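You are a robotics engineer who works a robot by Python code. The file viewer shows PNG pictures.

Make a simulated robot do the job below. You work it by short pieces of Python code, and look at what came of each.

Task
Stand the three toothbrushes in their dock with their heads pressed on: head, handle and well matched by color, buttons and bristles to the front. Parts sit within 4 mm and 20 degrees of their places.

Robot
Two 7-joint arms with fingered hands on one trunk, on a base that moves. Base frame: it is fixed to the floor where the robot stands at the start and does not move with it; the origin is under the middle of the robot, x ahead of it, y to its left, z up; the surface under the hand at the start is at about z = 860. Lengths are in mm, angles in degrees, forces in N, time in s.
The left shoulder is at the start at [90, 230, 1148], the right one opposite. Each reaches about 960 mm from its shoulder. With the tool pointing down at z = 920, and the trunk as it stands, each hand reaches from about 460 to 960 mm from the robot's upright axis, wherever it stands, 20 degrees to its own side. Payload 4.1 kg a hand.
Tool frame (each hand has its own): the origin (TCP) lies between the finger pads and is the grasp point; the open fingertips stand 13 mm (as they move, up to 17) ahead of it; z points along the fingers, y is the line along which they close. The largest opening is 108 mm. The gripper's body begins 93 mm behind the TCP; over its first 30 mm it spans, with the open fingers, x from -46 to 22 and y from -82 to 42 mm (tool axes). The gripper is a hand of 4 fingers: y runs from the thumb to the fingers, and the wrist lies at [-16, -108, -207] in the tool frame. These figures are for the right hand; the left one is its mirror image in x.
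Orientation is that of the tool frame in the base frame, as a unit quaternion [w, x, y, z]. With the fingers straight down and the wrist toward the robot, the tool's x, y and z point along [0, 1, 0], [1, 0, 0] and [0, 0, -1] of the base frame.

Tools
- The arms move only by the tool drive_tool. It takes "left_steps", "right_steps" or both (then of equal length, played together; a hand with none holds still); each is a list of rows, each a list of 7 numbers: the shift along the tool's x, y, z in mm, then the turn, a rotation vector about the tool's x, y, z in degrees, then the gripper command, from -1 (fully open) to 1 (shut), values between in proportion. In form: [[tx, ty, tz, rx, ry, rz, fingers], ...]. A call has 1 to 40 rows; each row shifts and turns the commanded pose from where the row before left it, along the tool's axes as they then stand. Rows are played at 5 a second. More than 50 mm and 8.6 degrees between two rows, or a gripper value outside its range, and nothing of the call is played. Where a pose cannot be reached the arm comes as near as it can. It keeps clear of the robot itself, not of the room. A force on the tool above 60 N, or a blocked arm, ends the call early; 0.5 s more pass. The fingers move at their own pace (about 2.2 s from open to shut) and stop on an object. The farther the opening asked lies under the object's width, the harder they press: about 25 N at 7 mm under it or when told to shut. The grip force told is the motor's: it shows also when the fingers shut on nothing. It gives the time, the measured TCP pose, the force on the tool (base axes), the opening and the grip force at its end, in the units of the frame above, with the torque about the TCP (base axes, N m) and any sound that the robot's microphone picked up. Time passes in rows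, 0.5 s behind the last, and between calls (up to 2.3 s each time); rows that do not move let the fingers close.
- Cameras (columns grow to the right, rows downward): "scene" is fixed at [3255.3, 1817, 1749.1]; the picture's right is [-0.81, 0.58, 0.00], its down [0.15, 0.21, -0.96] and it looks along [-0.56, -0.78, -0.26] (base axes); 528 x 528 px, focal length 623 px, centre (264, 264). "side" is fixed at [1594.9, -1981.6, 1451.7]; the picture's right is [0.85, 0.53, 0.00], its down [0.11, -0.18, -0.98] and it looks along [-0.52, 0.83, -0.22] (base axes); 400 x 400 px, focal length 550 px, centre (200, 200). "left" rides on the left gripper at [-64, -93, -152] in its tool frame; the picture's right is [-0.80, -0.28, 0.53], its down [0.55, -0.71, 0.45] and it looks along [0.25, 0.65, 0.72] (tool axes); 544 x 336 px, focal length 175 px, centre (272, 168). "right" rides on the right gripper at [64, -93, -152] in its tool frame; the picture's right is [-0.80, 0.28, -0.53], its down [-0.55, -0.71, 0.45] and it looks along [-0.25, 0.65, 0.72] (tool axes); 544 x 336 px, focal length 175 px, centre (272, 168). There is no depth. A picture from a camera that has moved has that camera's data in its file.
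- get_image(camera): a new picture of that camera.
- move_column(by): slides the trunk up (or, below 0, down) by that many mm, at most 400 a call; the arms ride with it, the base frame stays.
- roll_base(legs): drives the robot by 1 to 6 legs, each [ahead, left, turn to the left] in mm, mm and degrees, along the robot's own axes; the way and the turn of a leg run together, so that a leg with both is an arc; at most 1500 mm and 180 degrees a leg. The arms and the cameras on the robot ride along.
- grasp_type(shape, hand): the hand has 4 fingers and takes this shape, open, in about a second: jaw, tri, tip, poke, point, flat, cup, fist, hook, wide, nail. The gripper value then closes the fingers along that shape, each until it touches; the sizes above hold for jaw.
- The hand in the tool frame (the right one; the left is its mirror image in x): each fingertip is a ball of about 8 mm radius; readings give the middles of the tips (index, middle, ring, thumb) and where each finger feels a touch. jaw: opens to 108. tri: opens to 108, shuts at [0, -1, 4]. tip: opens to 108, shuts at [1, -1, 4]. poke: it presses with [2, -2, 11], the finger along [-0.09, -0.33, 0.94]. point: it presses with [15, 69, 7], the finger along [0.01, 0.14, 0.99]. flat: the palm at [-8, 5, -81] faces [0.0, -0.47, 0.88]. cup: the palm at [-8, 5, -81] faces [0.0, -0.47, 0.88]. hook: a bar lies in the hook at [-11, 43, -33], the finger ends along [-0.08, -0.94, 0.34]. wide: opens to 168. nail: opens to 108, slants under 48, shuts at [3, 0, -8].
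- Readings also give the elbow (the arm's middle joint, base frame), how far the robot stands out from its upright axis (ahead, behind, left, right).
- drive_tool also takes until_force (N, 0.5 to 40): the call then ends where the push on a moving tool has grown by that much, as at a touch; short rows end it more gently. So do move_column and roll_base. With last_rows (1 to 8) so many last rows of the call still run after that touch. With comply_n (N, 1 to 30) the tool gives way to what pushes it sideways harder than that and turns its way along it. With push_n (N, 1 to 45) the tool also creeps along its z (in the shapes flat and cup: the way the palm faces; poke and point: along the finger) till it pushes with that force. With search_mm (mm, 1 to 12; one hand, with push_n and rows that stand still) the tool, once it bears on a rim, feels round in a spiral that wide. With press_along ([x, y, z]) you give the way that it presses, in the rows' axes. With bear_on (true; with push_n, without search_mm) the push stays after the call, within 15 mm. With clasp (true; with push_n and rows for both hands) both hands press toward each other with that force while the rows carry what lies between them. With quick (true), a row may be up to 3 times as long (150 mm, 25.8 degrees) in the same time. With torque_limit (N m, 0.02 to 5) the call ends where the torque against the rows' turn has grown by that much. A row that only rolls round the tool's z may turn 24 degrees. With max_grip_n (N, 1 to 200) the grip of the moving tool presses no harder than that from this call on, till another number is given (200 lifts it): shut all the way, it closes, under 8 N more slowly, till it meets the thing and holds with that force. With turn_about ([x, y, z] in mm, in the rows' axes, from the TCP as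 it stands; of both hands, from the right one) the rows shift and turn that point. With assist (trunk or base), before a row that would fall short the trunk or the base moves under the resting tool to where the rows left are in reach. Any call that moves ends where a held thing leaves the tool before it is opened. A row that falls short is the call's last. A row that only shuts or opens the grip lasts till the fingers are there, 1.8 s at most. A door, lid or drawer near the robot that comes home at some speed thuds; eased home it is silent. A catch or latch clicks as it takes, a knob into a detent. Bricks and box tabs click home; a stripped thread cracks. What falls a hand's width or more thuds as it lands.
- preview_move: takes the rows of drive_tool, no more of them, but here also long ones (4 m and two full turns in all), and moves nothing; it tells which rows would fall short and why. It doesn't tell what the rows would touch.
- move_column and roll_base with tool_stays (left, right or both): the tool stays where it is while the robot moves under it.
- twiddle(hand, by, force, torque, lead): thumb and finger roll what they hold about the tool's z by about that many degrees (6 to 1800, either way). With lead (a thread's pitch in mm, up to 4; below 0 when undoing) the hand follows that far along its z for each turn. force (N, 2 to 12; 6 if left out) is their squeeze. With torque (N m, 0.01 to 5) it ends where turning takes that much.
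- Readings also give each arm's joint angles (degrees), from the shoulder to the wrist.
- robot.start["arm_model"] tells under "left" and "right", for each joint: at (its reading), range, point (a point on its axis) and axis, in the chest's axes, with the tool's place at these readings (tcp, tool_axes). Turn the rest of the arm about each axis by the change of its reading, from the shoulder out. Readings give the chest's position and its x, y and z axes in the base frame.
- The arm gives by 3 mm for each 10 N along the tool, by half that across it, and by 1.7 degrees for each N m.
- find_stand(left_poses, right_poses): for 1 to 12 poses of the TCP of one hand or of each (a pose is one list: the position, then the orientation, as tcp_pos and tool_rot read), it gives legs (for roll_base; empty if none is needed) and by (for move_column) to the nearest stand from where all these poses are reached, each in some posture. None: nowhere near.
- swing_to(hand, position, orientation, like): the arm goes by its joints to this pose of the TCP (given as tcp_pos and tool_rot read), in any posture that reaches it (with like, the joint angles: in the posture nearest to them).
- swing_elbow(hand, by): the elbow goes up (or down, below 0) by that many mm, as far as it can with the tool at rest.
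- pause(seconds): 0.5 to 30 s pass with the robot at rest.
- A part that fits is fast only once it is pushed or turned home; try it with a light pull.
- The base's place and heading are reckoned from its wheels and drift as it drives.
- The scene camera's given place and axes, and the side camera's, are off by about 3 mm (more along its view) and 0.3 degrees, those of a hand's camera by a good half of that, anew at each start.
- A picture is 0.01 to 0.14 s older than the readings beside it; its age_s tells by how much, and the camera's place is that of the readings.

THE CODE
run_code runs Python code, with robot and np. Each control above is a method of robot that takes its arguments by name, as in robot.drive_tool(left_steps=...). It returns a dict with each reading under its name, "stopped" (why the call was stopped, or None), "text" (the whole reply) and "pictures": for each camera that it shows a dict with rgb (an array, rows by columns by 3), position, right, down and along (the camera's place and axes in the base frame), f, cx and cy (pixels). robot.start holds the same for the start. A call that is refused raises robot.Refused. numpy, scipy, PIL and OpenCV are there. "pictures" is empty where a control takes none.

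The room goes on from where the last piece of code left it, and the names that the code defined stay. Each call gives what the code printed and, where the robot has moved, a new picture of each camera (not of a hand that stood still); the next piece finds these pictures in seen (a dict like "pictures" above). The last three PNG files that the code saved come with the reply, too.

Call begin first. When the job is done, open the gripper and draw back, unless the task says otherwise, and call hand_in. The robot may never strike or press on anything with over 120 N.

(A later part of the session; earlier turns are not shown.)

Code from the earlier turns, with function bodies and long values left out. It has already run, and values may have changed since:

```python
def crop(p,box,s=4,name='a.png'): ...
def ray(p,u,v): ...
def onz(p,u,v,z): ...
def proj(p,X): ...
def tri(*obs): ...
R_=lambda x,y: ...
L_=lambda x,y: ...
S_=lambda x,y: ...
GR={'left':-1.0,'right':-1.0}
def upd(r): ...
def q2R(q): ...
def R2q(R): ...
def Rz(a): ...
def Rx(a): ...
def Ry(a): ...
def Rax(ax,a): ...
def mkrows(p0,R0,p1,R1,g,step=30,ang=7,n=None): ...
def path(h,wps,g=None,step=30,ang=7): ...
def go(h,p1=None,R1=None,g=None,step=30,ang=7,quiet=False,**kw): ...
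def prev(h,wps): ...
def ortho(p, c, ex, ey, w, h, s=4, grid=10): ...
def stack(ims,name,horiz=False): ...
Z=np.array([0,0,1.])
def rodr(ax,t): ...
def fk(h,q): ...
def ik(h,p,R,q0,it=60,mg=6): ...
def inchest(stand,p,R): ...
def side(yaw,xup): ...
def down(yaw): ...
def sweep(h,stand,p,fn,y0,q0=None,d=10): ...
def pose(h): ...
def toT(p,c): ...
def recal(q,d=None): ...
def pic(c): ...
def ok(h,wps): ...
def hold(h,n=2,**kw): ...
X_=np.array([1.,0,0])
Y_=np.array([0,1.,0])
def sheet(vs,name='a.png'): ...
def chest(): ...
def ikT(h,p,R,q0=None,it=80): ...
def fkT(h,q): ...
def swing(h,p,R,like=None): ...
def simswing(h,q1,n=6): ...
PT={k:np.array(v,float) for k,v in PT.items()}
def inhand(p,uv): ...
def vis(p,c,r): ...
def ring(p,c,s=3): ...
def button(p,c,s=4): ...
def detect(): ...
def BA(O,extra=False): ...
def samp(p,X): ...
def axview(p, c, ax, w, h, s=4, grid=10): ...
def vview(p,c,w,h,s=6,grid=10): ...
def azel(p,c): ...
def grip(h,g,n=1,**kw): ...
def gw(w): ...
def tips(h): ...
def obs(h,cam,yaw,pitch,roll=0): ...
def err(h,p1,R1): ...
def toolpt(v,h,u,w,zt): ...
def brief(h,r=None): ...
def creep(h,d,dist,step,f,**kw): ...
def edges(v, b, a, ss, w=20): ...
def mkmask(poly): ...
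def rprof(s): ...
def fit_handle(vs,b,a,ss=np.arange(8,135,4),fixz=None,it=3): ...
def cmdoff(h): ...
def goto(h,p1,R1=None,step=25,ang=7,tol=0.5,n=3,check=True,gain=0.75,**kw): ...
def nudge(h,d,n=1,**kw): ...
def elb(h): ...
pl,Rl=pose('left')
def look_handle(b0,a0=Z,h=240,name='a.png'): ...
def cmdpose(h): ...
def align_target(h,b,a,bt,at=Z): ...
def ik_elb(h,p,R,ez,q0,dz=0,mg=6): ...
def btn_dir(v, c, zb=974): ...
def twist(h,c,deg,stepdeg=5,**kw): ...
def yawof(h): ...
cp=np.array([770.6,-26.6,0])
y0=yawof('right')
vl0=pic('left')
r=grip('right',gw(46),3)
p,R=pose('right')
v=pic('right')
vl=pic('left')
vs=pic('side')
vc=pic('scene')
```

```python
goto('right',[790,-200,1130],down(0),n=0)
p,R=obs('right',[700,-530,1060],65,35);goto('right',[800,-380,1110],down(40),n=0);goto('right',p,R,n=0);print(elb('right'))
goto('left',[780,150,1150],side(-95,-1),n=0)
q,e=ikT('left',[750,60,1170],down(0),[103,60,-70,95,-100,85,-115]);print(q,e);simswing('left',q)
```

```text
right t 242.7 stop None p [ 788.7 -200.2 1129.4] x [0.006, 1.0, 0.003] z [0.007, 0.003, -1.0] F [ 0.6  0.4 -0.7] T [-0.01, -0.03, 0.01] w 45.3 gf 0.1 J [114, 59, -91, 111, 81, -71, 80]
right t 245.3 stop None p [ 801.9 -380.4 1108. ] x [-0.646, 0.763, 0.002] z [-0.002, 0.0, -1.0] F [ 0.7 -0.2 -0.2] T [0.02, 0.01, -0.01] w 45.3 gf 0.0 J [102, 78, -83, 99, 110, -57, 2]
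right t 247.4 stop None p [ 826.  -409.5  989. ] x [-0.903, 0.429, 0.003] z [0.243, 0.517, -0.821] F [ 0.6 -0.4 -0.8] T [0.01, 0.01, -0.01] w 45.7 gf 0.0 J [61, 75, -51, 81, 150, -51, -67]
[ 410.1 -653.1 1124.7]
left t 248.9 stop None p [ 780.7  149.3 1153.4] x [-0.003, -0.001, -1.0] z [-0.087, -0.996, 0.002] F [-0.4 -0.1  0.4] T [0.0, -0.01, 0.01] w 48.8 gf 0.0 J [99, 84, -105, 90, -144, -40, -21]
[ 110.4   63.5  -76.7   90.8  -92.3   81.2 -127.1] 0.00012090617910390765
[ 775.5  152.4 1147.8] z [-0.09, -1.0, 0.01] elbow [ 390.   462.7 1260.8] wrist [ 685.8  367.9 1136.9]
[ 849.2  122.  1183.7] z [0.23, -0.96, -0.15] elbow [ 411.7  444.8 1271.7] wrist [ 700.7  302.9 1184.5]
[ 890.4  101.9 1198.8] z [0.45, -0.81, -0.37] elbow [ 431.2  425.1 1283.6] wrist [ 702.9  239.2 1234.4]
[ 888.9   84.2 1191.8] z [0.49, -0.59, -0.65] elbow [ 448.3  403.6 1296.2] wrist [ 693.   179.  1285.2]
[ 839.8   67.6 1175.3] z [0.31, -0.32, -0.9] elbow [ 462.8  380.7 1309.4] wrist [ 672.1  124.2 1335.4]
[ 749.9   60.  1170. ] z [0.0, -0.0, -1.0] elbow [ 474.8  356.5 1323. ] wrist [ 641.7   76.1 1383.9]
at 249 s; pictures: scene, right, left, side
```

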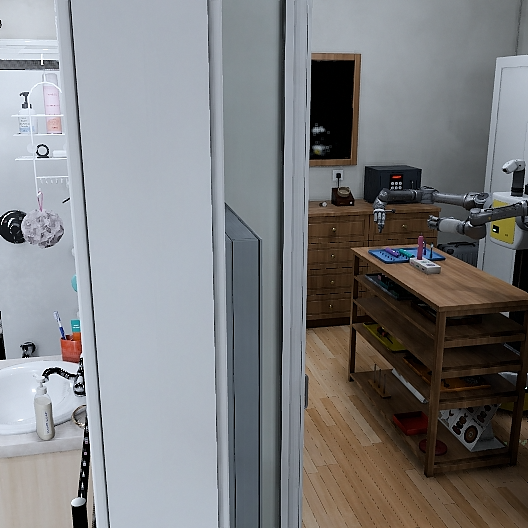

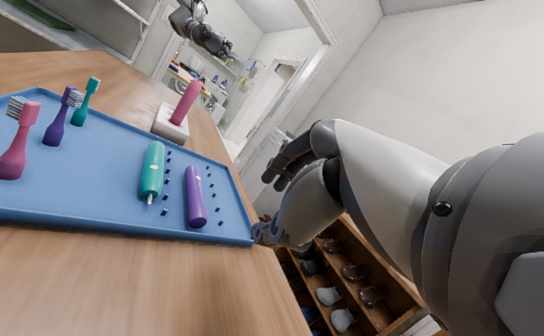

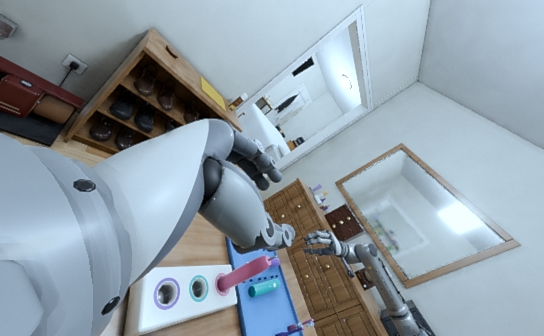

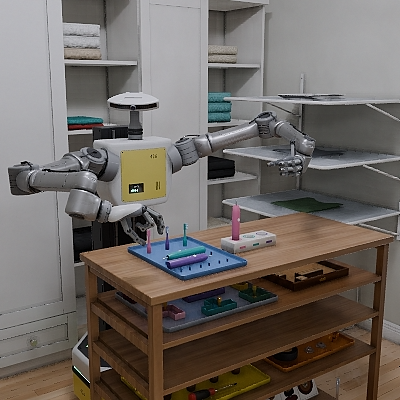

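```python
swing('left',[750,60,1170],down(0),q)
upd(robot.grasp_type(shape='tip',hand='left'));GR['left']=-1
grip('left',gw(38),3);tips('left')
Rg=down(1.3)
goto('left',[749,-229.5,1120],Rg,n=0)
goto('left',[749,-229.5,925],Rg,step=15,n=2);print(elb('left'))
v=pic('right');vl=pic('left')
crop(v,(60,40,260,240),5,'a.png');ortho(vl,[770,-229.5,876],-Y_,X_,160,140,6).save('b.png')
```

```text
left t 252.4 stop None p [ 749.5   59.2 1170.4] x [-0.007, 1.0, 0.002] z [0.004, 0.002, -1.0] F [ 0.2 -0.5  0.2] T [0.0, -0.03, 0.0] w 48.8 gf 0.1 J [110, 64, -76, 93, -93, 81, -126]
tip g 0.3 w 37.0 gf 0.0 [[-0.7, 26.4, 4.2], [9.8, -4.3, -50.8], [27.0, -6.5, -59.7], [2.0, -27.2, 2.9]]
left t 258.7 stop None p [ 746.  -228.3 1121.3] x [-0.016, 1.0, -0.001] z [-0.006, -0.001, -1.0] F [-0.3  0.1  0.1] T [-0.02, 0.0, 0.02] w 37.7 gf 0.1 J [116, 25, -78, 71, -98, 84, -108]
left t 263.4 stop None p [ 748.2 -230.3  925.6] x [-0.024, 1.0, -0.001] z [0.002, -0.001, -1.0] F [-0.2 -0.3  0.4] T [0.01, 0.01, -0.01] w 37.7 gf 0.1 J [104, 20, -87, 78, -111, 74, -93]
[ 580.2  100.8 1225.7]
at 263 s; pictures: scene, left, side, a.png, b.png
```

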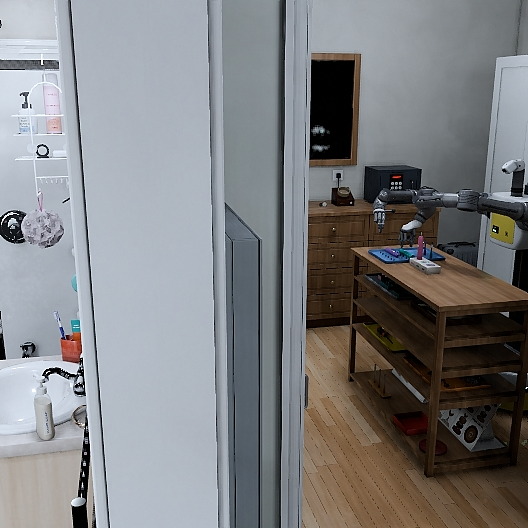

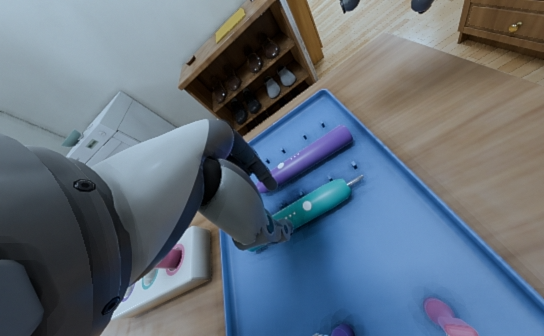

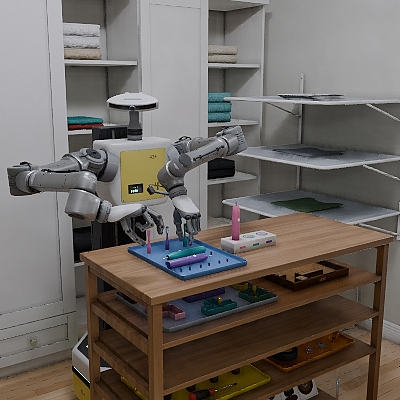

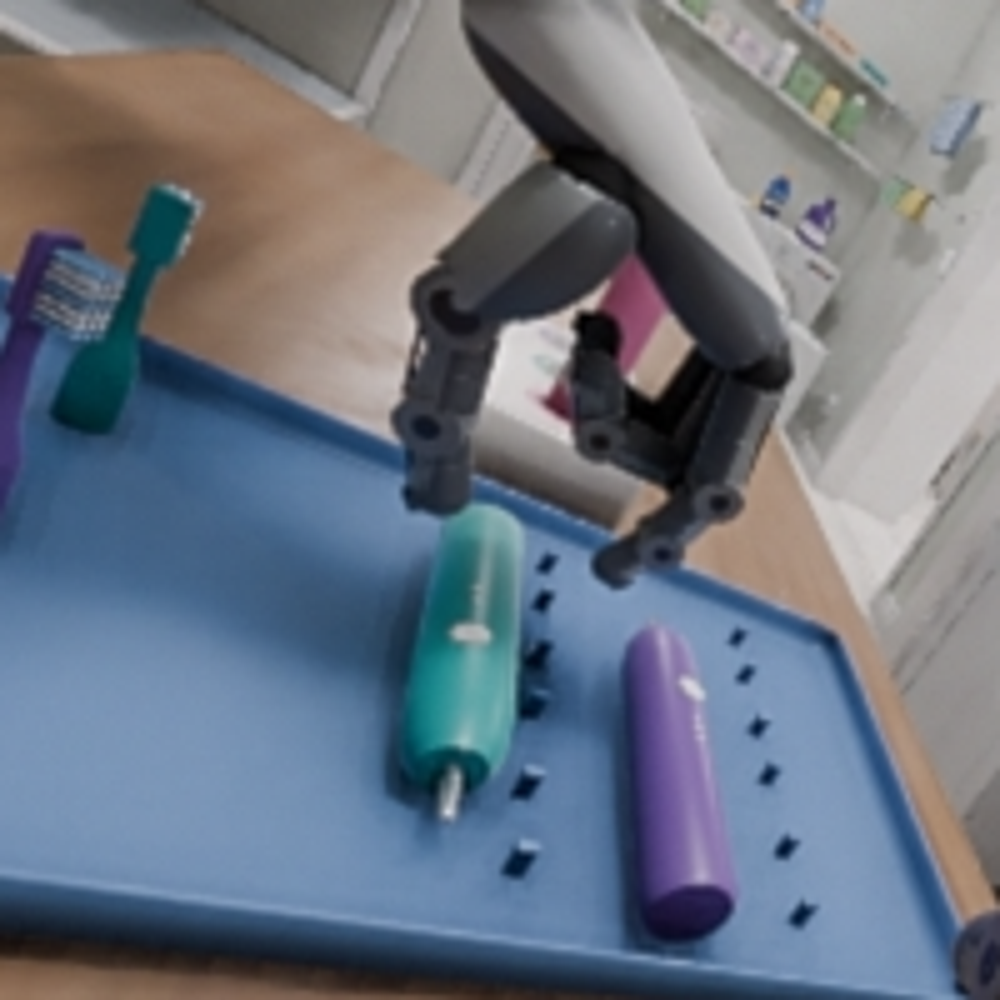

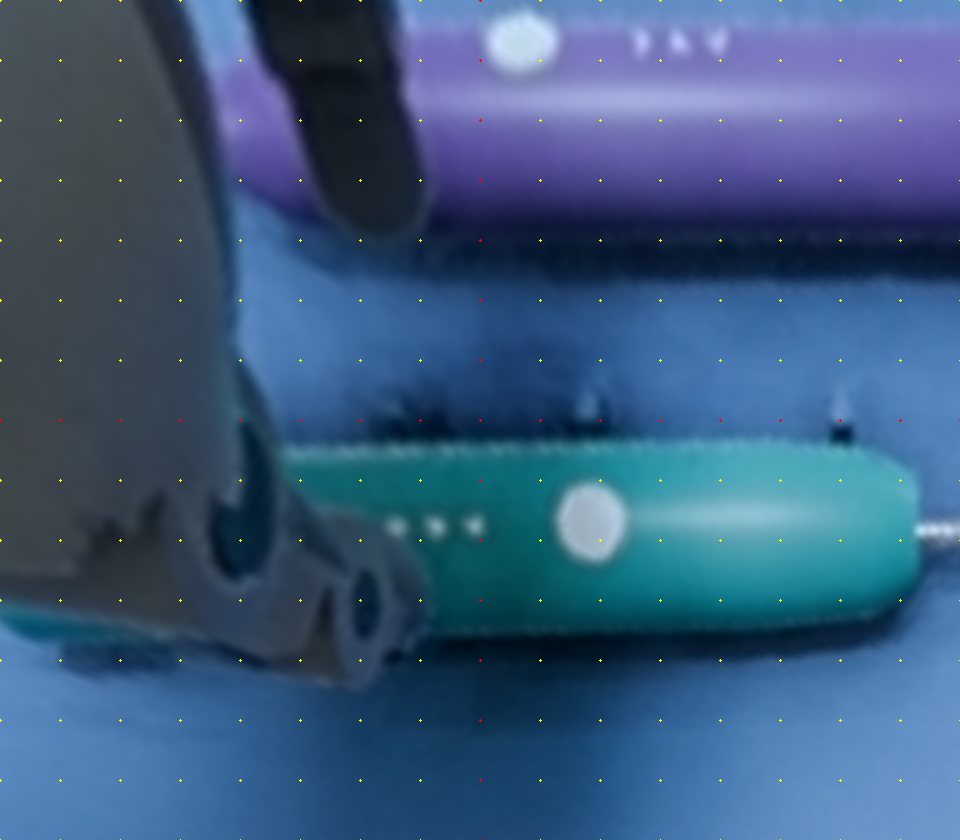

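```python
goto('left',[749,-231,893],Rg,step=8,n=1,until_force=4)
goto('left',[749,-231,880.5],Rg,step=3,n=1,until_force=4)
r=grip('left',gw(15),3,max_grip_n=7);brief('left',r)
v=pic('right');crop(v,(60,40,260,240),5,'a.png')
nudge('left',[0,0,1.5])
nudge('left',[-25,0,0],8,until_force=6)
nudge('left',[0,0,-1.5])
r=grip('left',gw(40),3);brief('left',r)
v=pic('right');crop(v,(60,40,260,240),5,'b.png')
goto('left',pose('left')[0]+[0,0,80],Rg,step=10,n=0);va=pic('left')
```

```text
left t 265.7 stop None p [ 748.  -230.6  893.2] x [-0.024, 1.0, -0.001] z [0.002, -0.001, -1.0] F [0.1 0.3 0. ] T [-0.03, -0.01, 0.01] w 37.7 gf 0.2 J [102, 18, -89, 78, -114, 72, -91]
left t 268.0 stop None p [ 748.5 -231.   879.3] x [-0.014, 1.0, 0.002] z [0.001, 0.002, -1.0] F [-0.2 -0.6 -0.5] T [-0.02, 0.01, -0.02] w 37.7 gf 0.1 J [101, 18, -90, 78, -114, 72, -91]
left t 269.7 stop None p [ 748.5 -231.1  878.9] x [-0.014, 1.0, 0.003] z [-0.001, 0.003, -1.0] F [-0.   0.2  0.2] T [0.02, -0.03, 0.03] w 24.5 gf 7.0 J [101, 18, -90, 78, -114, 72, -91]
    left_touch [[0.0, 11.9, 3.4], None, None, [1.1, -14.8, 2.8]]
left t 270.6 stop None p [ 749.1 -230.2  881.5] x [-0.014, 1.0, 0.003] z [-0.001, 0.003, -1.0] F [-0.4 -0.7 -0.2] T [-0.01, -0.04, 0.02] w 22.8 gf 6.9 J [101, 18, -90, 78, -114, 72, -91]
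    left_touch [[-0.9, 12.2, 3.7], None, None, [0.3, -14.7, 2.8]]
left t 272.9 stop None p [ 724.7 -232.9  884. ] x [-0.014, 1.0, 0.003] z [-0.001, 0.003, -1.0] F [ 0.2  0.4 -1.2] T [-0.01, 0.02, -0.02] w 22.8 gf 6.4 J [102, 18, -90, 82, -115, 74, -87]
    left_touch [[-0.9, 12.0, 4.2], None, None, [1.5, -14.9, 3.5]]
left t 273.6 stop None p [ 724.4 -232.2  881.9] x [-0.014, 1.0, 0.002] z [0.001, 0.002, -1.0] F [-0.3 -0.4 -0.9] T [0.02, 0.02, 0.01] w 22.5 gf 7.0 J [102, 18, -90, 82, -115, 74, -87]
    left_touch [[-0.6, 13.1, 5.2], None, None, [1.0, -14.6, 2.5]]
left t 275.5 stop None p [ 724.2 -231.7  881.4] x [-0.014, 1.0, 0.003] z [-0.001, 0.003, -1.0] F [ 0.  -0.2 -0.5] T [0.0, -0.01, -0.01] w 39.7 gf 0.0 J [102, 18, -90, 82, -115, 74, -87]
left t 277.7 stop None p [ 722.1 -228.8  961.2] x [-0.024, 1.0, -0.005] z [-0.003, -0.005, -1.0] F [-0.5  0.4  0.2] T [-0.02, -0.02, -0.01] w 39.7 gf 0.1 J [107, 22, -86, 83, -108, 77, -91]
at 278 s; pictures: scene, left, side, a.png, b.png
```

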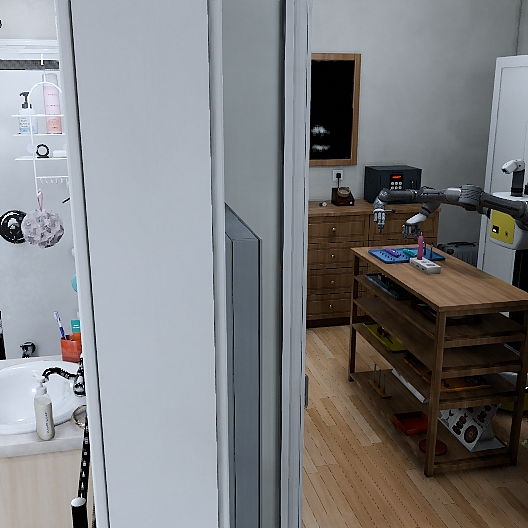

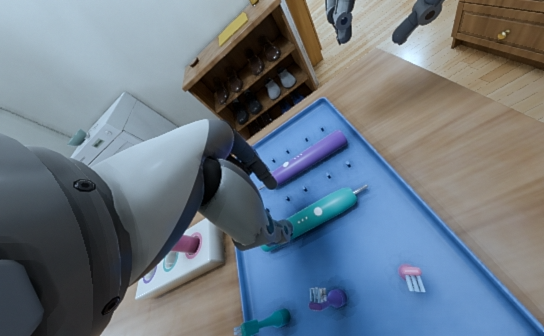

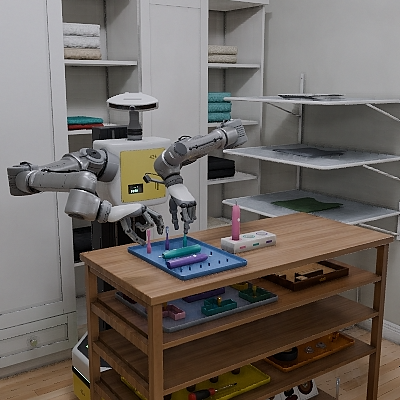

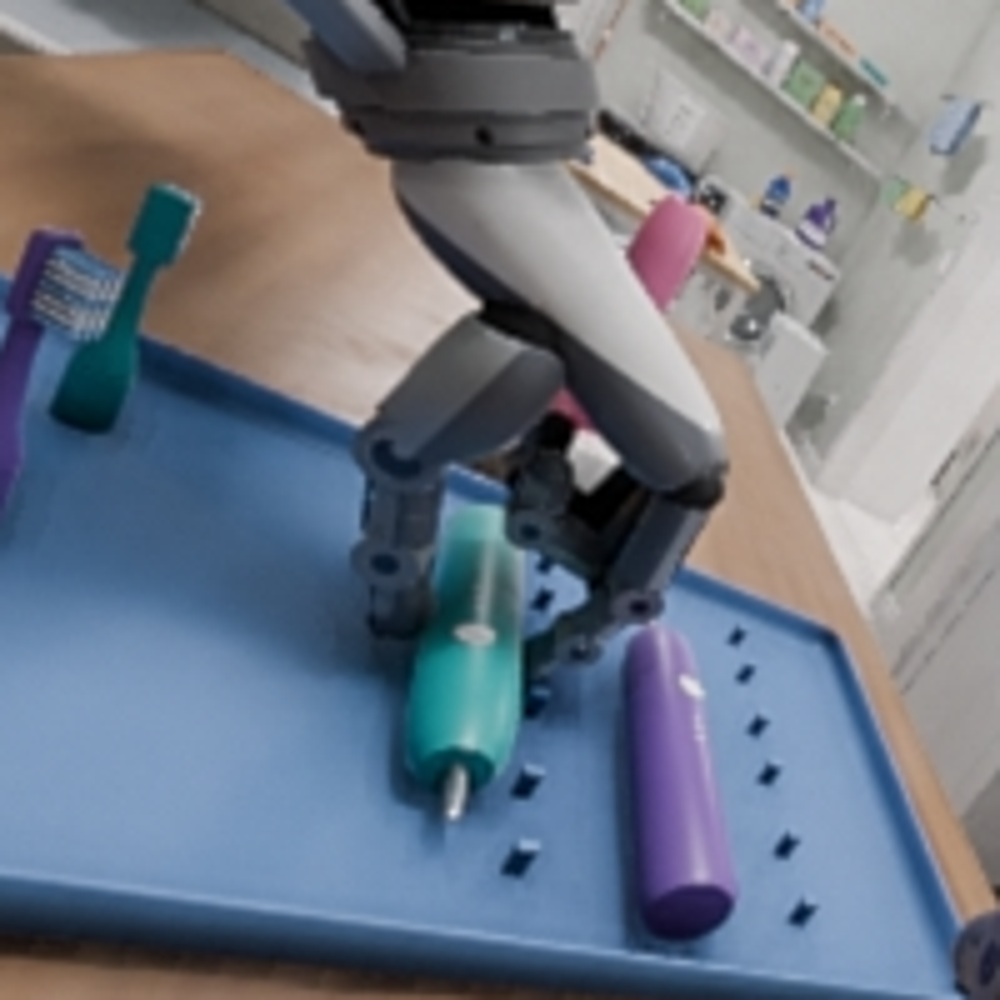

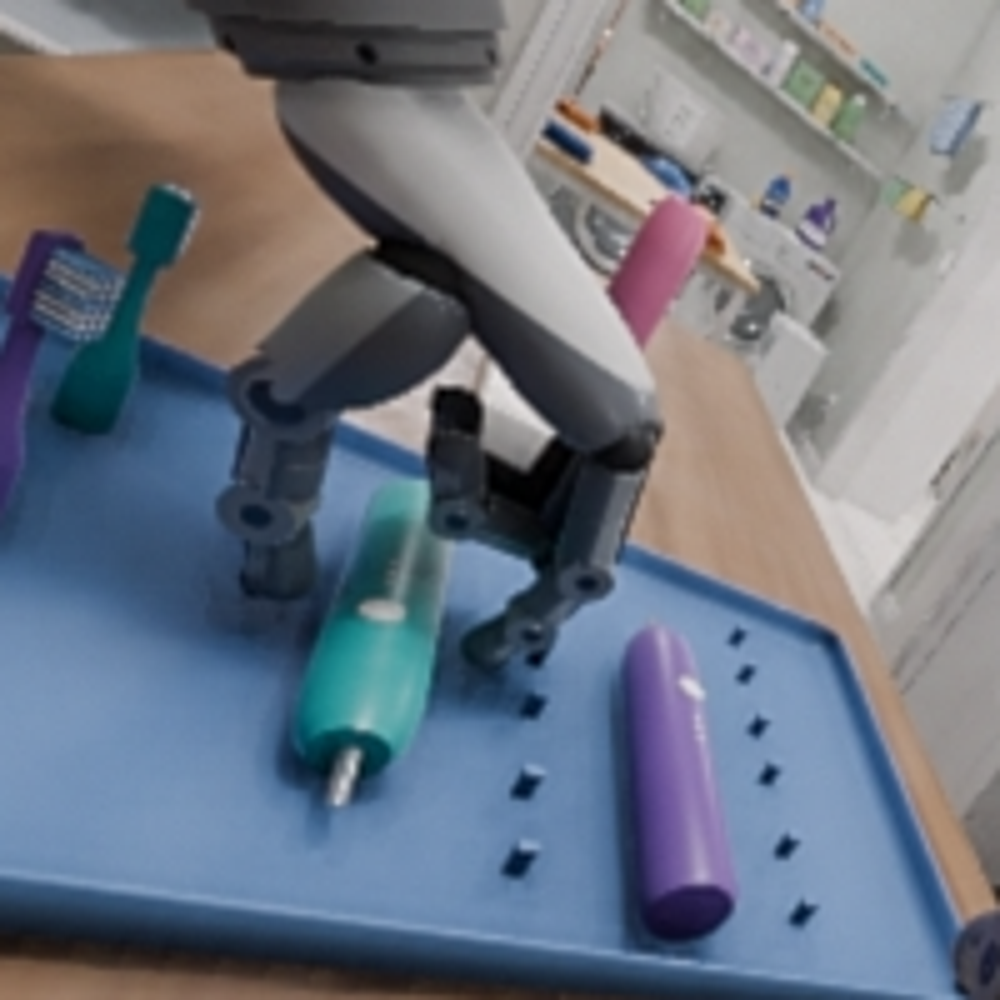

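```python
goto('left',[770,-190,1000],Rg,step=12,n=0)
upd(robot.grasp_type(shape='jaw',hand='left'));GR['left']=-1
grip('left',gw(42),3);tips('left')
vb=pic('left');v=pic('right')
stack([ortho(x,[724,-235,877.5],-Y_,X_,200,50,6) for x in(va,vb,v)],'a.png')
```

```text
left t 279.4 stop None p [ 769.7 -188.3 1000.4] x [-0.021, 1.0, 0.002] z [0.004, 0.002, -1.0] F [-0.1 -0.5  0.1] T [0.03, 0.0, 0.01] w 39.7 gf 0.1 J [107, 28, -85, 79, -106, 76, -101]
jaw g 0.22 w 42.8 gf 0.1 [[-7.9, 28.8, 3.4], [9.4, 29.9, 4.1], [27.7, 28.8, -0.3], [1.6, -28.4, 2.8]]
at 283 s; pictures: scene, left, side, a.png
```

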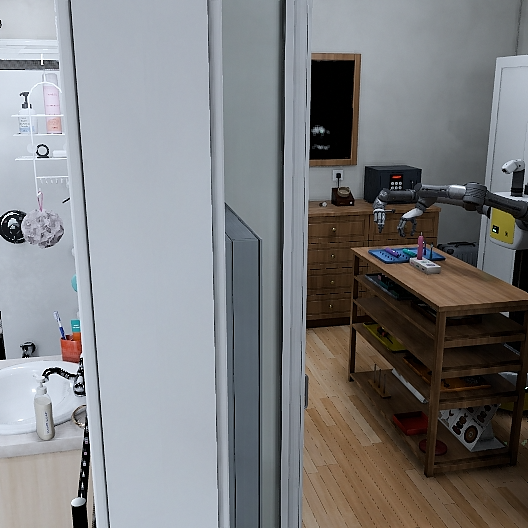

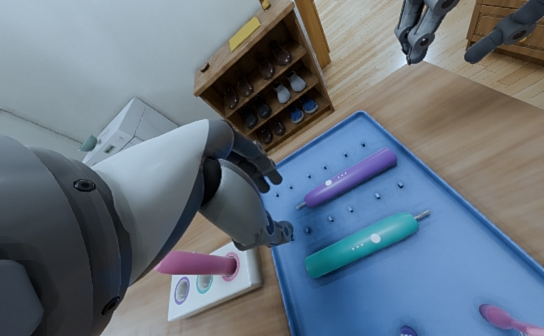

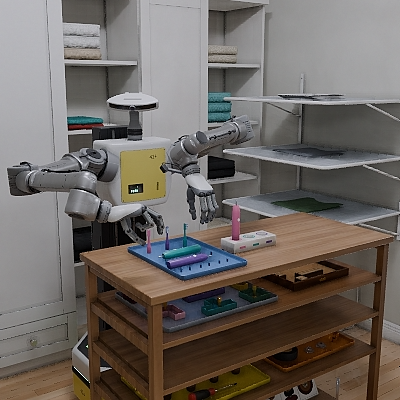

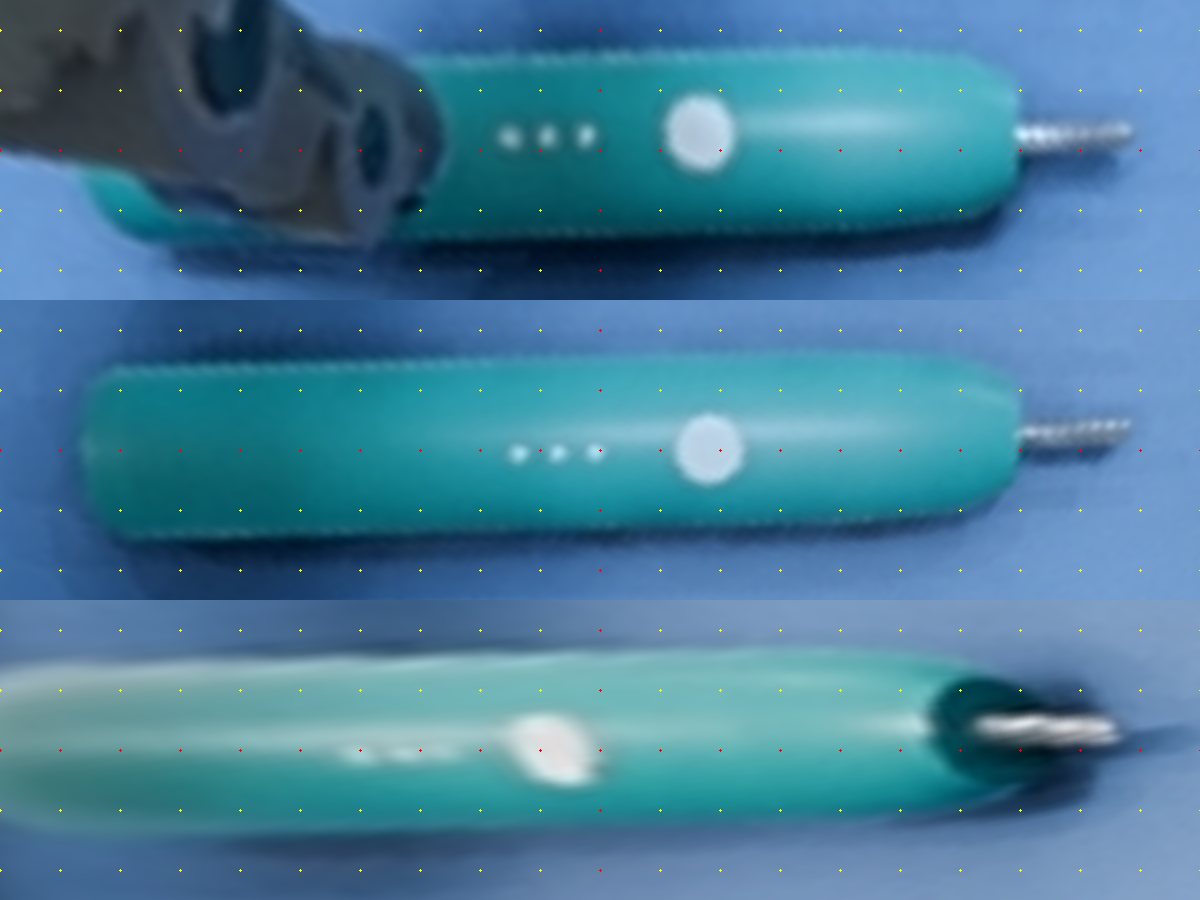

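```python
Rg=down(1.5)
goto('left',[726,-265.4,930],Rg,step=12,n=1)
goto('left',[726,-265.4,890],Rg,step=8,n=1,until_force=5)
goto('left',[726.3,-265.4,878.5],Rg,step=3,n=2,until_force=4)
r=grip('left',gw(13),3,max_grip_n=12);brief('left',r)
nudge('left',[0,0,12],3)
r=hold('left',5);brief('left',r)
v=pic('right');crop(v,(60,40,260,240),5,'a.png')
```

```text
left t 286.2 stop None p [ 726.1 -266.4  930.1] x [-0.024, 1.0, 0.006] z [-0.001, 0.006, -1.0] F [-0.7 -0.3 -0.2] T [0.0, 0.02, -0.03] w 42.4 gf 0.1 J [106, 15, -87, 76, -110, 76, -91]
left t 288.9 stop None p [ 726.8 -265.3  889.8] x [-0.031, 1.0, -0.003] z [-0.002, -0.003, -1.0] F [ 0.1  1.3 -0.8] T [-0.02, -0.02, 0.02] w 42.4 gf 0.1 J [103, 14, -89, 76, -113, 74, -88]
left t 291.8 stop None p [ 724.8 -265.3  877.7] x [-0.024, 1.0, -0.001] z [0.002, -0.001, -1.0] F [ 0.3 -0.1  0.4] T [0.0, -0.01, 0.0] w 42.4 gf 0.1 J [102, 13, -90, 76, -114, 73, -87]
left t 293.5 stop None p [ 724.7 -265.4  877.3] x [-0.024, 1.0, -0.001] z [0.002, -0.001, -1.0] F [0.2 0.3 0.2] T [0.0, 0.0, -0.01] w 24.6 gf 11.7 J [102, 13, -90, 76, -114, 73, -87]
    left_touch [[-8.9, 13.3, 4.1], [9.4, 12.0, 3.3], [26.8, 11.3, -0.5], [1.1, -14.0, 2.7]]
left t 294.8 stop None p [ 726.9 -264.9  890. ] x [-0.024, 1.0, -0.003] z [0.001, -0.003, -1.0] F [-0.3  0.3 -1. ] T [-0.04, -0.03, 0.04] w 24.5 gf 12.7 J [103, 14, -89, 76, -113, 74, -88]
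    left_touch [[-9.2, 12.4, 3.7], [9.6, 12.2, 3.4], [26.6, 12.1, -0.7], [0.5, -14.2, 3.5]]
left t 296.3 stop None p [ 726.8 -264.8  889.8] x [-0.024, 1.0, -0.003] z [0.001, -0.003, -1.0] F [-0.  -0.  -1.1] T [-0.07, 0.01, 0.03] w 24.5 gf 11.6 J [103, 14, -89, 76, -113, 74, -88]
    left_touch [[-9.0, 13.1, 3.8], [9.7, 12.3, 2.9], [26.0, 11.8, -0.1], [2.5, -13.7, 2.6]]
at 296 s; pictures: scene, left, side, a.png
```

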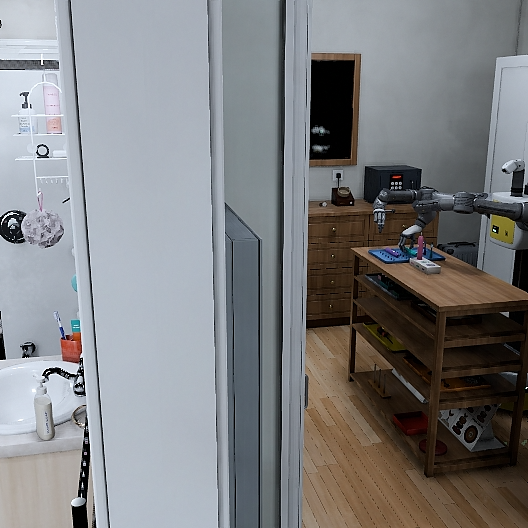

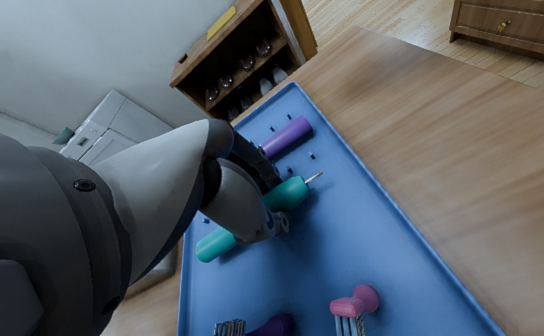

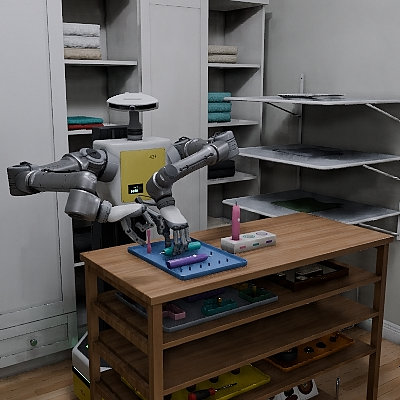

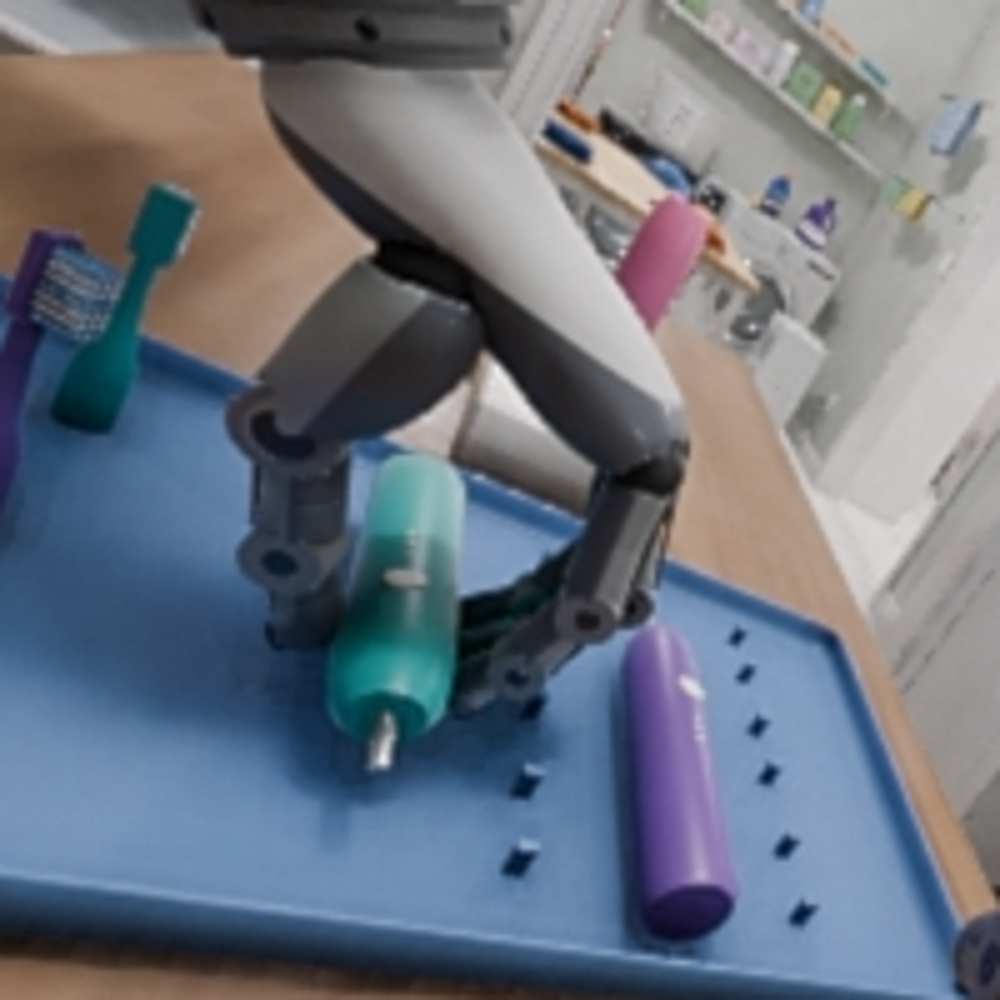

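```python
goto('left',[727,-265,1130],Rg,step=20,n=0)
goto('left',[730,130,1150],down(0),step=25,n=0)
Rs=Rx(1.5)@side(-90,-1)
q,e,pts=ik_elb('left',[771,100,1130],side(-90,-1),1190,[75,80,-78,101,-140,-21,-35]);print(q,e);simswing('left',q)
```

```text
left t 299.4 stop None p [ 727.8 -262.9 1129. ] x [-0.031, 0.999, 0.004] z [0.001, 0.004, -1.0] F [-0.3 -0.3 -1.2] T [-0.04, -0.01, 0.01] w 24.4 gf 12.3 J [119, 20, -78, 68, -98, 86, -106]
    left_touch [[-9.0, 13.5, 3.9], [10.0, 12.1, 2.5], [27.4, 12.1, 0.1], [1.3, -14.3, 2.7]]
left t 303.3 stop None p [ 731.5  131.  1148.9] x [0.0, 1.0, -0.001] z [0.002, -0.001, -1.0] F [ 0.1 -0.8 -1.5] T [-0.05, 0.01, -0.03] w 23.8 gf 12.5 J [104, 75, -73, 99, -93, 79, -130]
    left_touch [[-9.4, 12.5, 3.0], [9.0, 12.6, 4.1], [27.6, 12.0, -0.4], [0.6, -14.1, 2.4]]
[  76.5   83.9  -72.6  102.6 -158.   -18.1  -12.8] 0.008118859332903943
[ 726.9  133.2 1143.3] z [0.0, -0.0, -1.0] elbow [ 432.   418.  1294.7] wrist [ 617.8  150.1 1356.7]
[ 804.9  126.  1144.6] z [0.31, -0.3, -0.9] elbow [ 427.9  432.2 1273. ] wrist [ 637.5  176.9 1307.2]
[ 849.4  119.8 1159.3] z [0.49, -0.56, -0.66] elbow [ 421.   445.6 1252.6] wrist [ 652.   206.4 1257.8]
[ 854.8  110.8 1169.7] z [0.49, -0.79, -0.38] elbow [ 411.8  458.3 1233.7] wrist [ 661.1  238.2 1209.7]
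[ 825.3  101.8 1161.7] z [0.29, -0.95, -0.15] elbow [ 400.4  470.  1216.7] wrist [ 664.7  272.  1163.7]
[ 771.  100. 1130.] z [0.0, -1.0, 0.0] elbow [ 387.1  480.8 1201.7] wrist [ 662.7  306.9 1120.8]
at 303 s; pictures: scene, left, side
```

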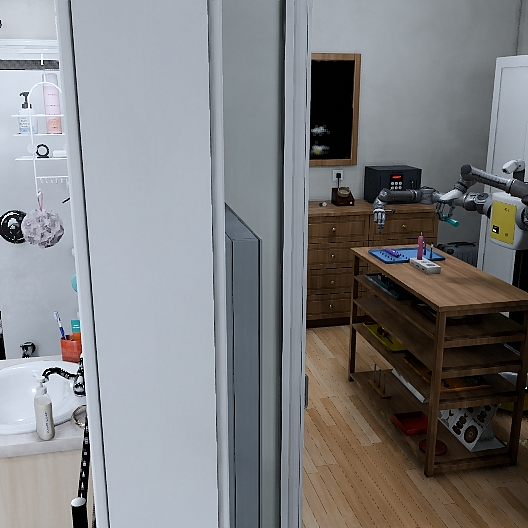

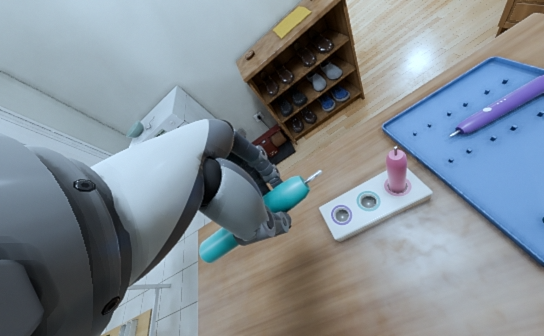

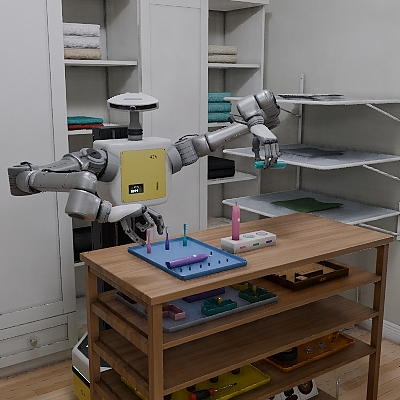

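```python
q,e,pts=ik_elb('left',[771,90,1110],side(-90,-1),1210,[80,82,-85,101,-130,-25,-40]);print(q,e)
swing('left',[771,90,1110],side(-90,-1),q)
goto('left',[771,38,1035],side(-90,-1),step=12,n=1);print(elb('left'))
p,R=obs('right',[630,-180,1090],35,30)
goto('right',[826,-400,1060],n=0);goto('right',p,R,n=0);print(elb('right'))
pl,Rl=pose('left')
b,a=look_handle(pl+Rl@np.array([113,-1,2.]),[0.01,0.02,1])
```

```text
[  81.7   82.2  -83.3  100.3 -142.7  -21.4  -28.5] 3.24764438245202e-13
Traceback (most recent call last):
  File "code51", line 3, in <module>
    swing('left',[771,90,1110],side(-90,-1),q)
    ~~~~~^^^^^^^^^^^^^^^^^^^^^^^^^^^^^^^^^^^^^
  File "code11", line 10, in swing
    r=upd(robot.swing_to(hand=h,position=[float(x) for x in TB@np.array(p,float)],orientation=R2q(TB@R),**kw));brief(h,r);return r
          ~~~~~~~~~~~~~~^^^^^^^^^^^^^^^^^^^^^^^^^^^^^^^^^^^^^^^^^^^^^^^^^^^^^^^^^^^^^^^^^^^^^^^^^^^^^^^^^^^^^
Refused: it found no way there; nothing moved
at 303 s; pictures: scene, side
```

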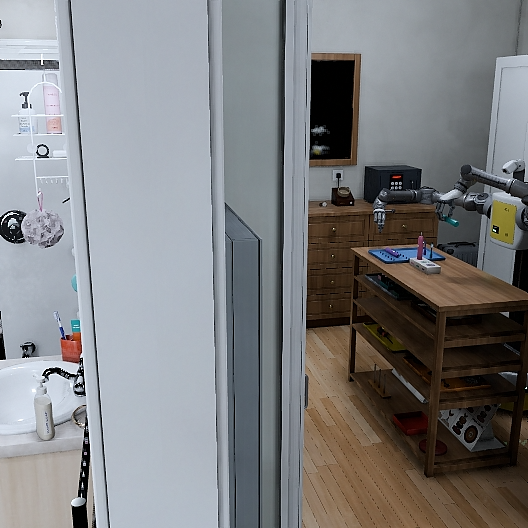

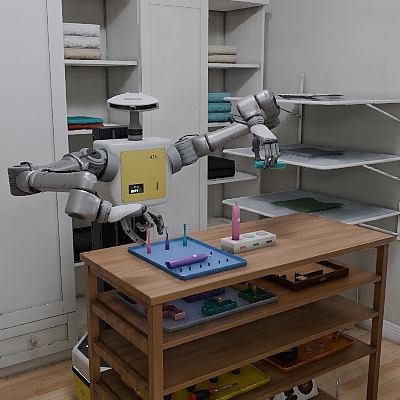

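```python
goto('left',[771,80,1120],side(-90,-1),step=20,ang=5,n=0);print(elb('left'))
q,e,pts=ik_elb('left',[771,80,1120],side(-90,-1),1215,[80,82,-85,101,-130,-25,-40]);print(q,e);simswing('left',q)
```

```text
left t 308.4 stop None p [ 773.3   81.  1120.3] x [0.002, 0.0, -1.0] z [-0.003, -1.0, -0.0] F [ 0.6 -0.4 -0.2] T [-0.01, -0.04, 0.0] w 23.8 gf 12.2 J [37, 63, -31, 99, -40, 21, -156]
    left_touch [[-10.0, 11.6, 2.7], [10.2, 12.7, 3.3], [26.6, 11.1, 0.9], [0.6, -14.7, 3.0]]
[ 390.   460.3 1006.3]
[  82.9   81.7  -83.2  101.  -142.4  -19.7  -28.1] 9.265556104402812e-12
[ 768.2   83.9 1116.1] z [-0.0, -1.0, 0.0] elbow [ 392.4  462.9 1005.2] wrist [ 660.6  291.2 1106.2]
[ 791.6   57.9 1104.4] z [0.12, -0.99, -0.07] elbow [ 412.3  464.2 1049.8] wrist [ 658.9  250.7 1115.1]
[ 806.    50.  1106.9] z [0.21, -0.98, -0.06] elbow [ 422.8  465.1 1094.8] wrist [ 656.4  230.  1113.6]
[ 806.4   51.7 1117.4] z [0.22, -0.98, -0.01] elbow [ 424.3  466.1 1138.5] wrist [ 656.4  230.7 1108.1]
[ 792.9   60.7 1124.5] z [0.13, -0.99, 0.02] elbow [ 417.3  467.5 1179.1] wrist [ 659.2  251.1 1105.6]
[ 771.   80. 1120.] z [0.0, -1.0, 0.0] elbow [ 402.9  469.6 1215. ] wrist [ 662.7  286.9 1110.8]
at 308 s; pictures: scene, left, side
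```

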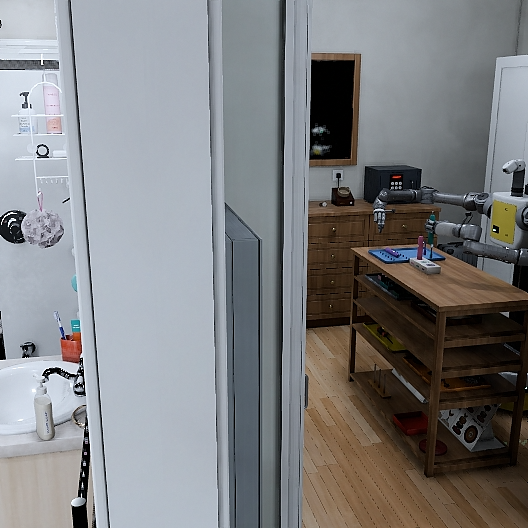

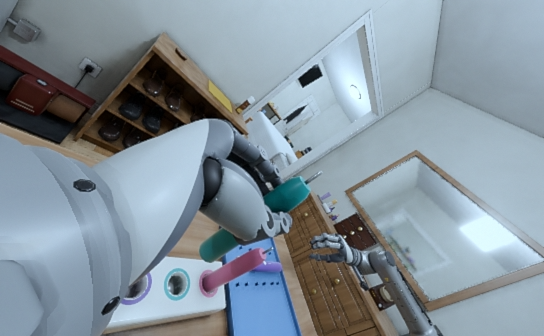

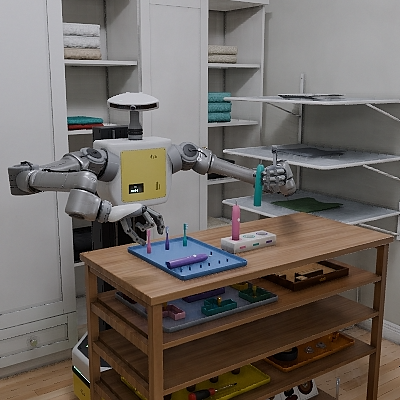

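```python
goto('left',[771,100,1120],side(-90,-1),n=0)
q,e,pts=ik_elb('left',[771,100,1120],side(-90,-1),1215,q)
swing('left',[771,100,1120],side(-90,-1),q);print(elb('left'))
goto('left',[771,38,1035],side(-90,-1),step=12,n=1);print(elb('left'))
p,R=obs('right',[630,-180,1090],35,30)
goto('right',[826,-400,1060],n=0);goto('right',p,R,n=0);print(elb('right'))
pl,Rl=pose('left')
b,a=look_handle(pl+Rl@np.array([113,-1,2.]),[0.01,0.02,1])
```

```text
left t 309.3 stop None p [ 773.   100.6 1119. ] x [0.002, 0.0, -1.0] z [-0.003, -1.0, -0.0] F [-0.8 -0.9 -0.6] T [0.01, -0.03, -0.06] w 23.8 gf 12.0 J [35, 62, -27, 98, -41, 25, -156]
    left_touch [[-9.2, 12.3, 2.8], [9.9, 11.8, 3.1], [26.8, 10.4, 0.1], [0.7, -14.8, 3.6]]
left t 312.2 stop None p [ 769.9  100.6 1120.2] x [-0.002, -0.004, -1.0] z [-0.001, -1.0, 0.004] F [ 0.   0.2 -0.7] T [0.02, -0.02, 0.03] w 24.2 gf 11.8 J [81, 84, -83, 101, -144, -23, -27]
    left_touch [[-8.6, 11.7, 2.8], [8.7, 11.4, 2.7], [26.9, 10.9, -0.1], [0.6, -14.3, 2.8]]
[ 390.7  475.8 1213.3]
left t 315.6 stop None p [ 770.4   38.9 1034.8] x [-0.003, 0.006, -1.0] z [0.002, -1.0, -0.006] F [ 0.5  0.3 -0.3] T [0.0, 0.0, -0.04] w 23.7 gf 12.0 J [66, 74, -73, 100, -137, -17, -45]
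    left_touch [[-9.2, 12.0, 3.2], [10.2, 12.4, 2.5], [27.0, 10.9, 0.5], [0.8, -14.3, 3.3]]
[ 428.8  459.6 1136.7]
right t 316.9 stop None p [ 824.5 -400.7 1060.6] x [-0.904, 0.427, 0.004] z [0.24, 0.518, -0.821] F [ 0.3 -0.1 -0.1] T [-0.02, 0.03, 0.03] w 45.7 gf 0.2 J [64, 76, -45, 83, 145, -54, -56]
    left_touch [[-9.1, 12.0, 2.9], [9.7, 11.8, 2.1], [27.6, 11.2, -0.2], [0.8, -15.3, 3.5]]
right t 320.1 stop None p [ 796.1 -141.8 1004.5] x [-0.577, 0.817, -0.005] z [0.412, 0.286, -0.865] F [-0.2  0.6 -0.3] T [-0.04, 0.05, 0.01] w 45.7 gf 0.0 J [136, 37, -144, 119, 164, 38, -16]
    left_touch [[-9.0, 12.1, 3.0], [8.8, 12.1, 3.3], [27.0, 10.7, 0.2], [1.1, -15.2, 2.4]]
[ 477.1 -355.4 1416.5]
butt [772.   38.4 921.2] axis [-0.0163, -0.0016, 0.9999] dr -0.85 n 116 med 0.22
at 320 s; pictures: scene, right, left, side, a.png
```

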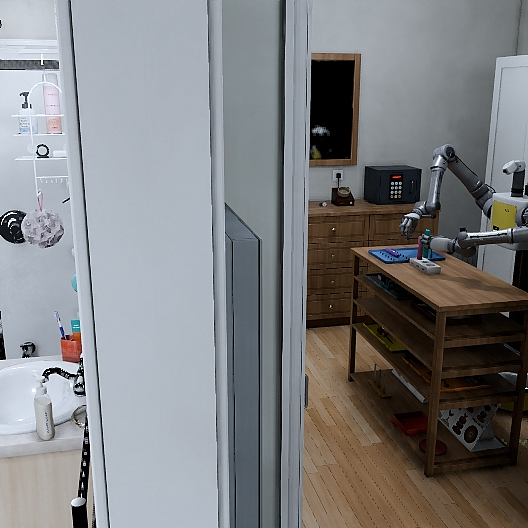

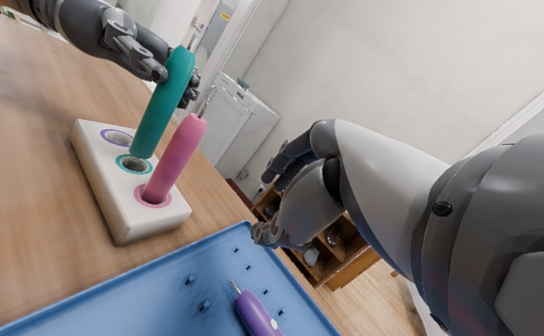

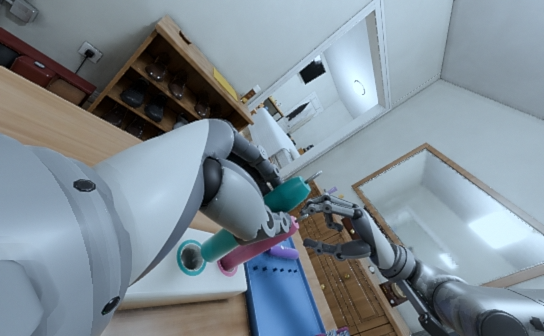

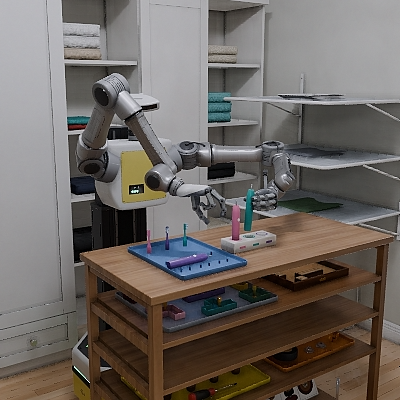

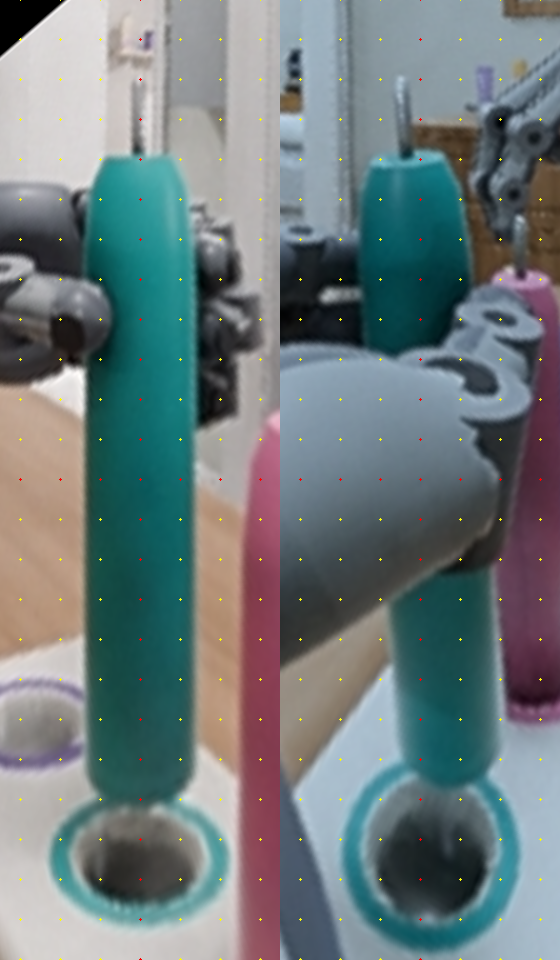

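```python
def xy2(c,*vo):
    # vo: (view, sideways offset in its vview about c)
    A=[];B=[];c=np.array(c,float)
    for v,o in vo:
        d=c-v['position'];d[2]=0;d/=np.linalg.norm(d);X=c+o*np.cross(d,Z)
        d=X-v['position'];d[2]=0;d/=np.linalg.norm(d);n=np.cross(d,Z)[:2];A.append(n);B.append(n@X[:2])
    return np.linalg.lstsq(np.array(A),np.array(B),rcond=None)[0]
def two(c,w=70,h=240,s=5,name='a.png'):
    global v,vl
    v=pic('right');vl=pic('left')
    stack([vview(x,c,w,h,s) for x in(v,vl)],name,True);print(azel(v,c),azel(vl,c))
cg=np.array([770.9,35.7,990]);two(cg,80,250,5)
```

```text
(57, 21, 276) (-59, 31, 212)
at 320 s; pictures: a.png
```

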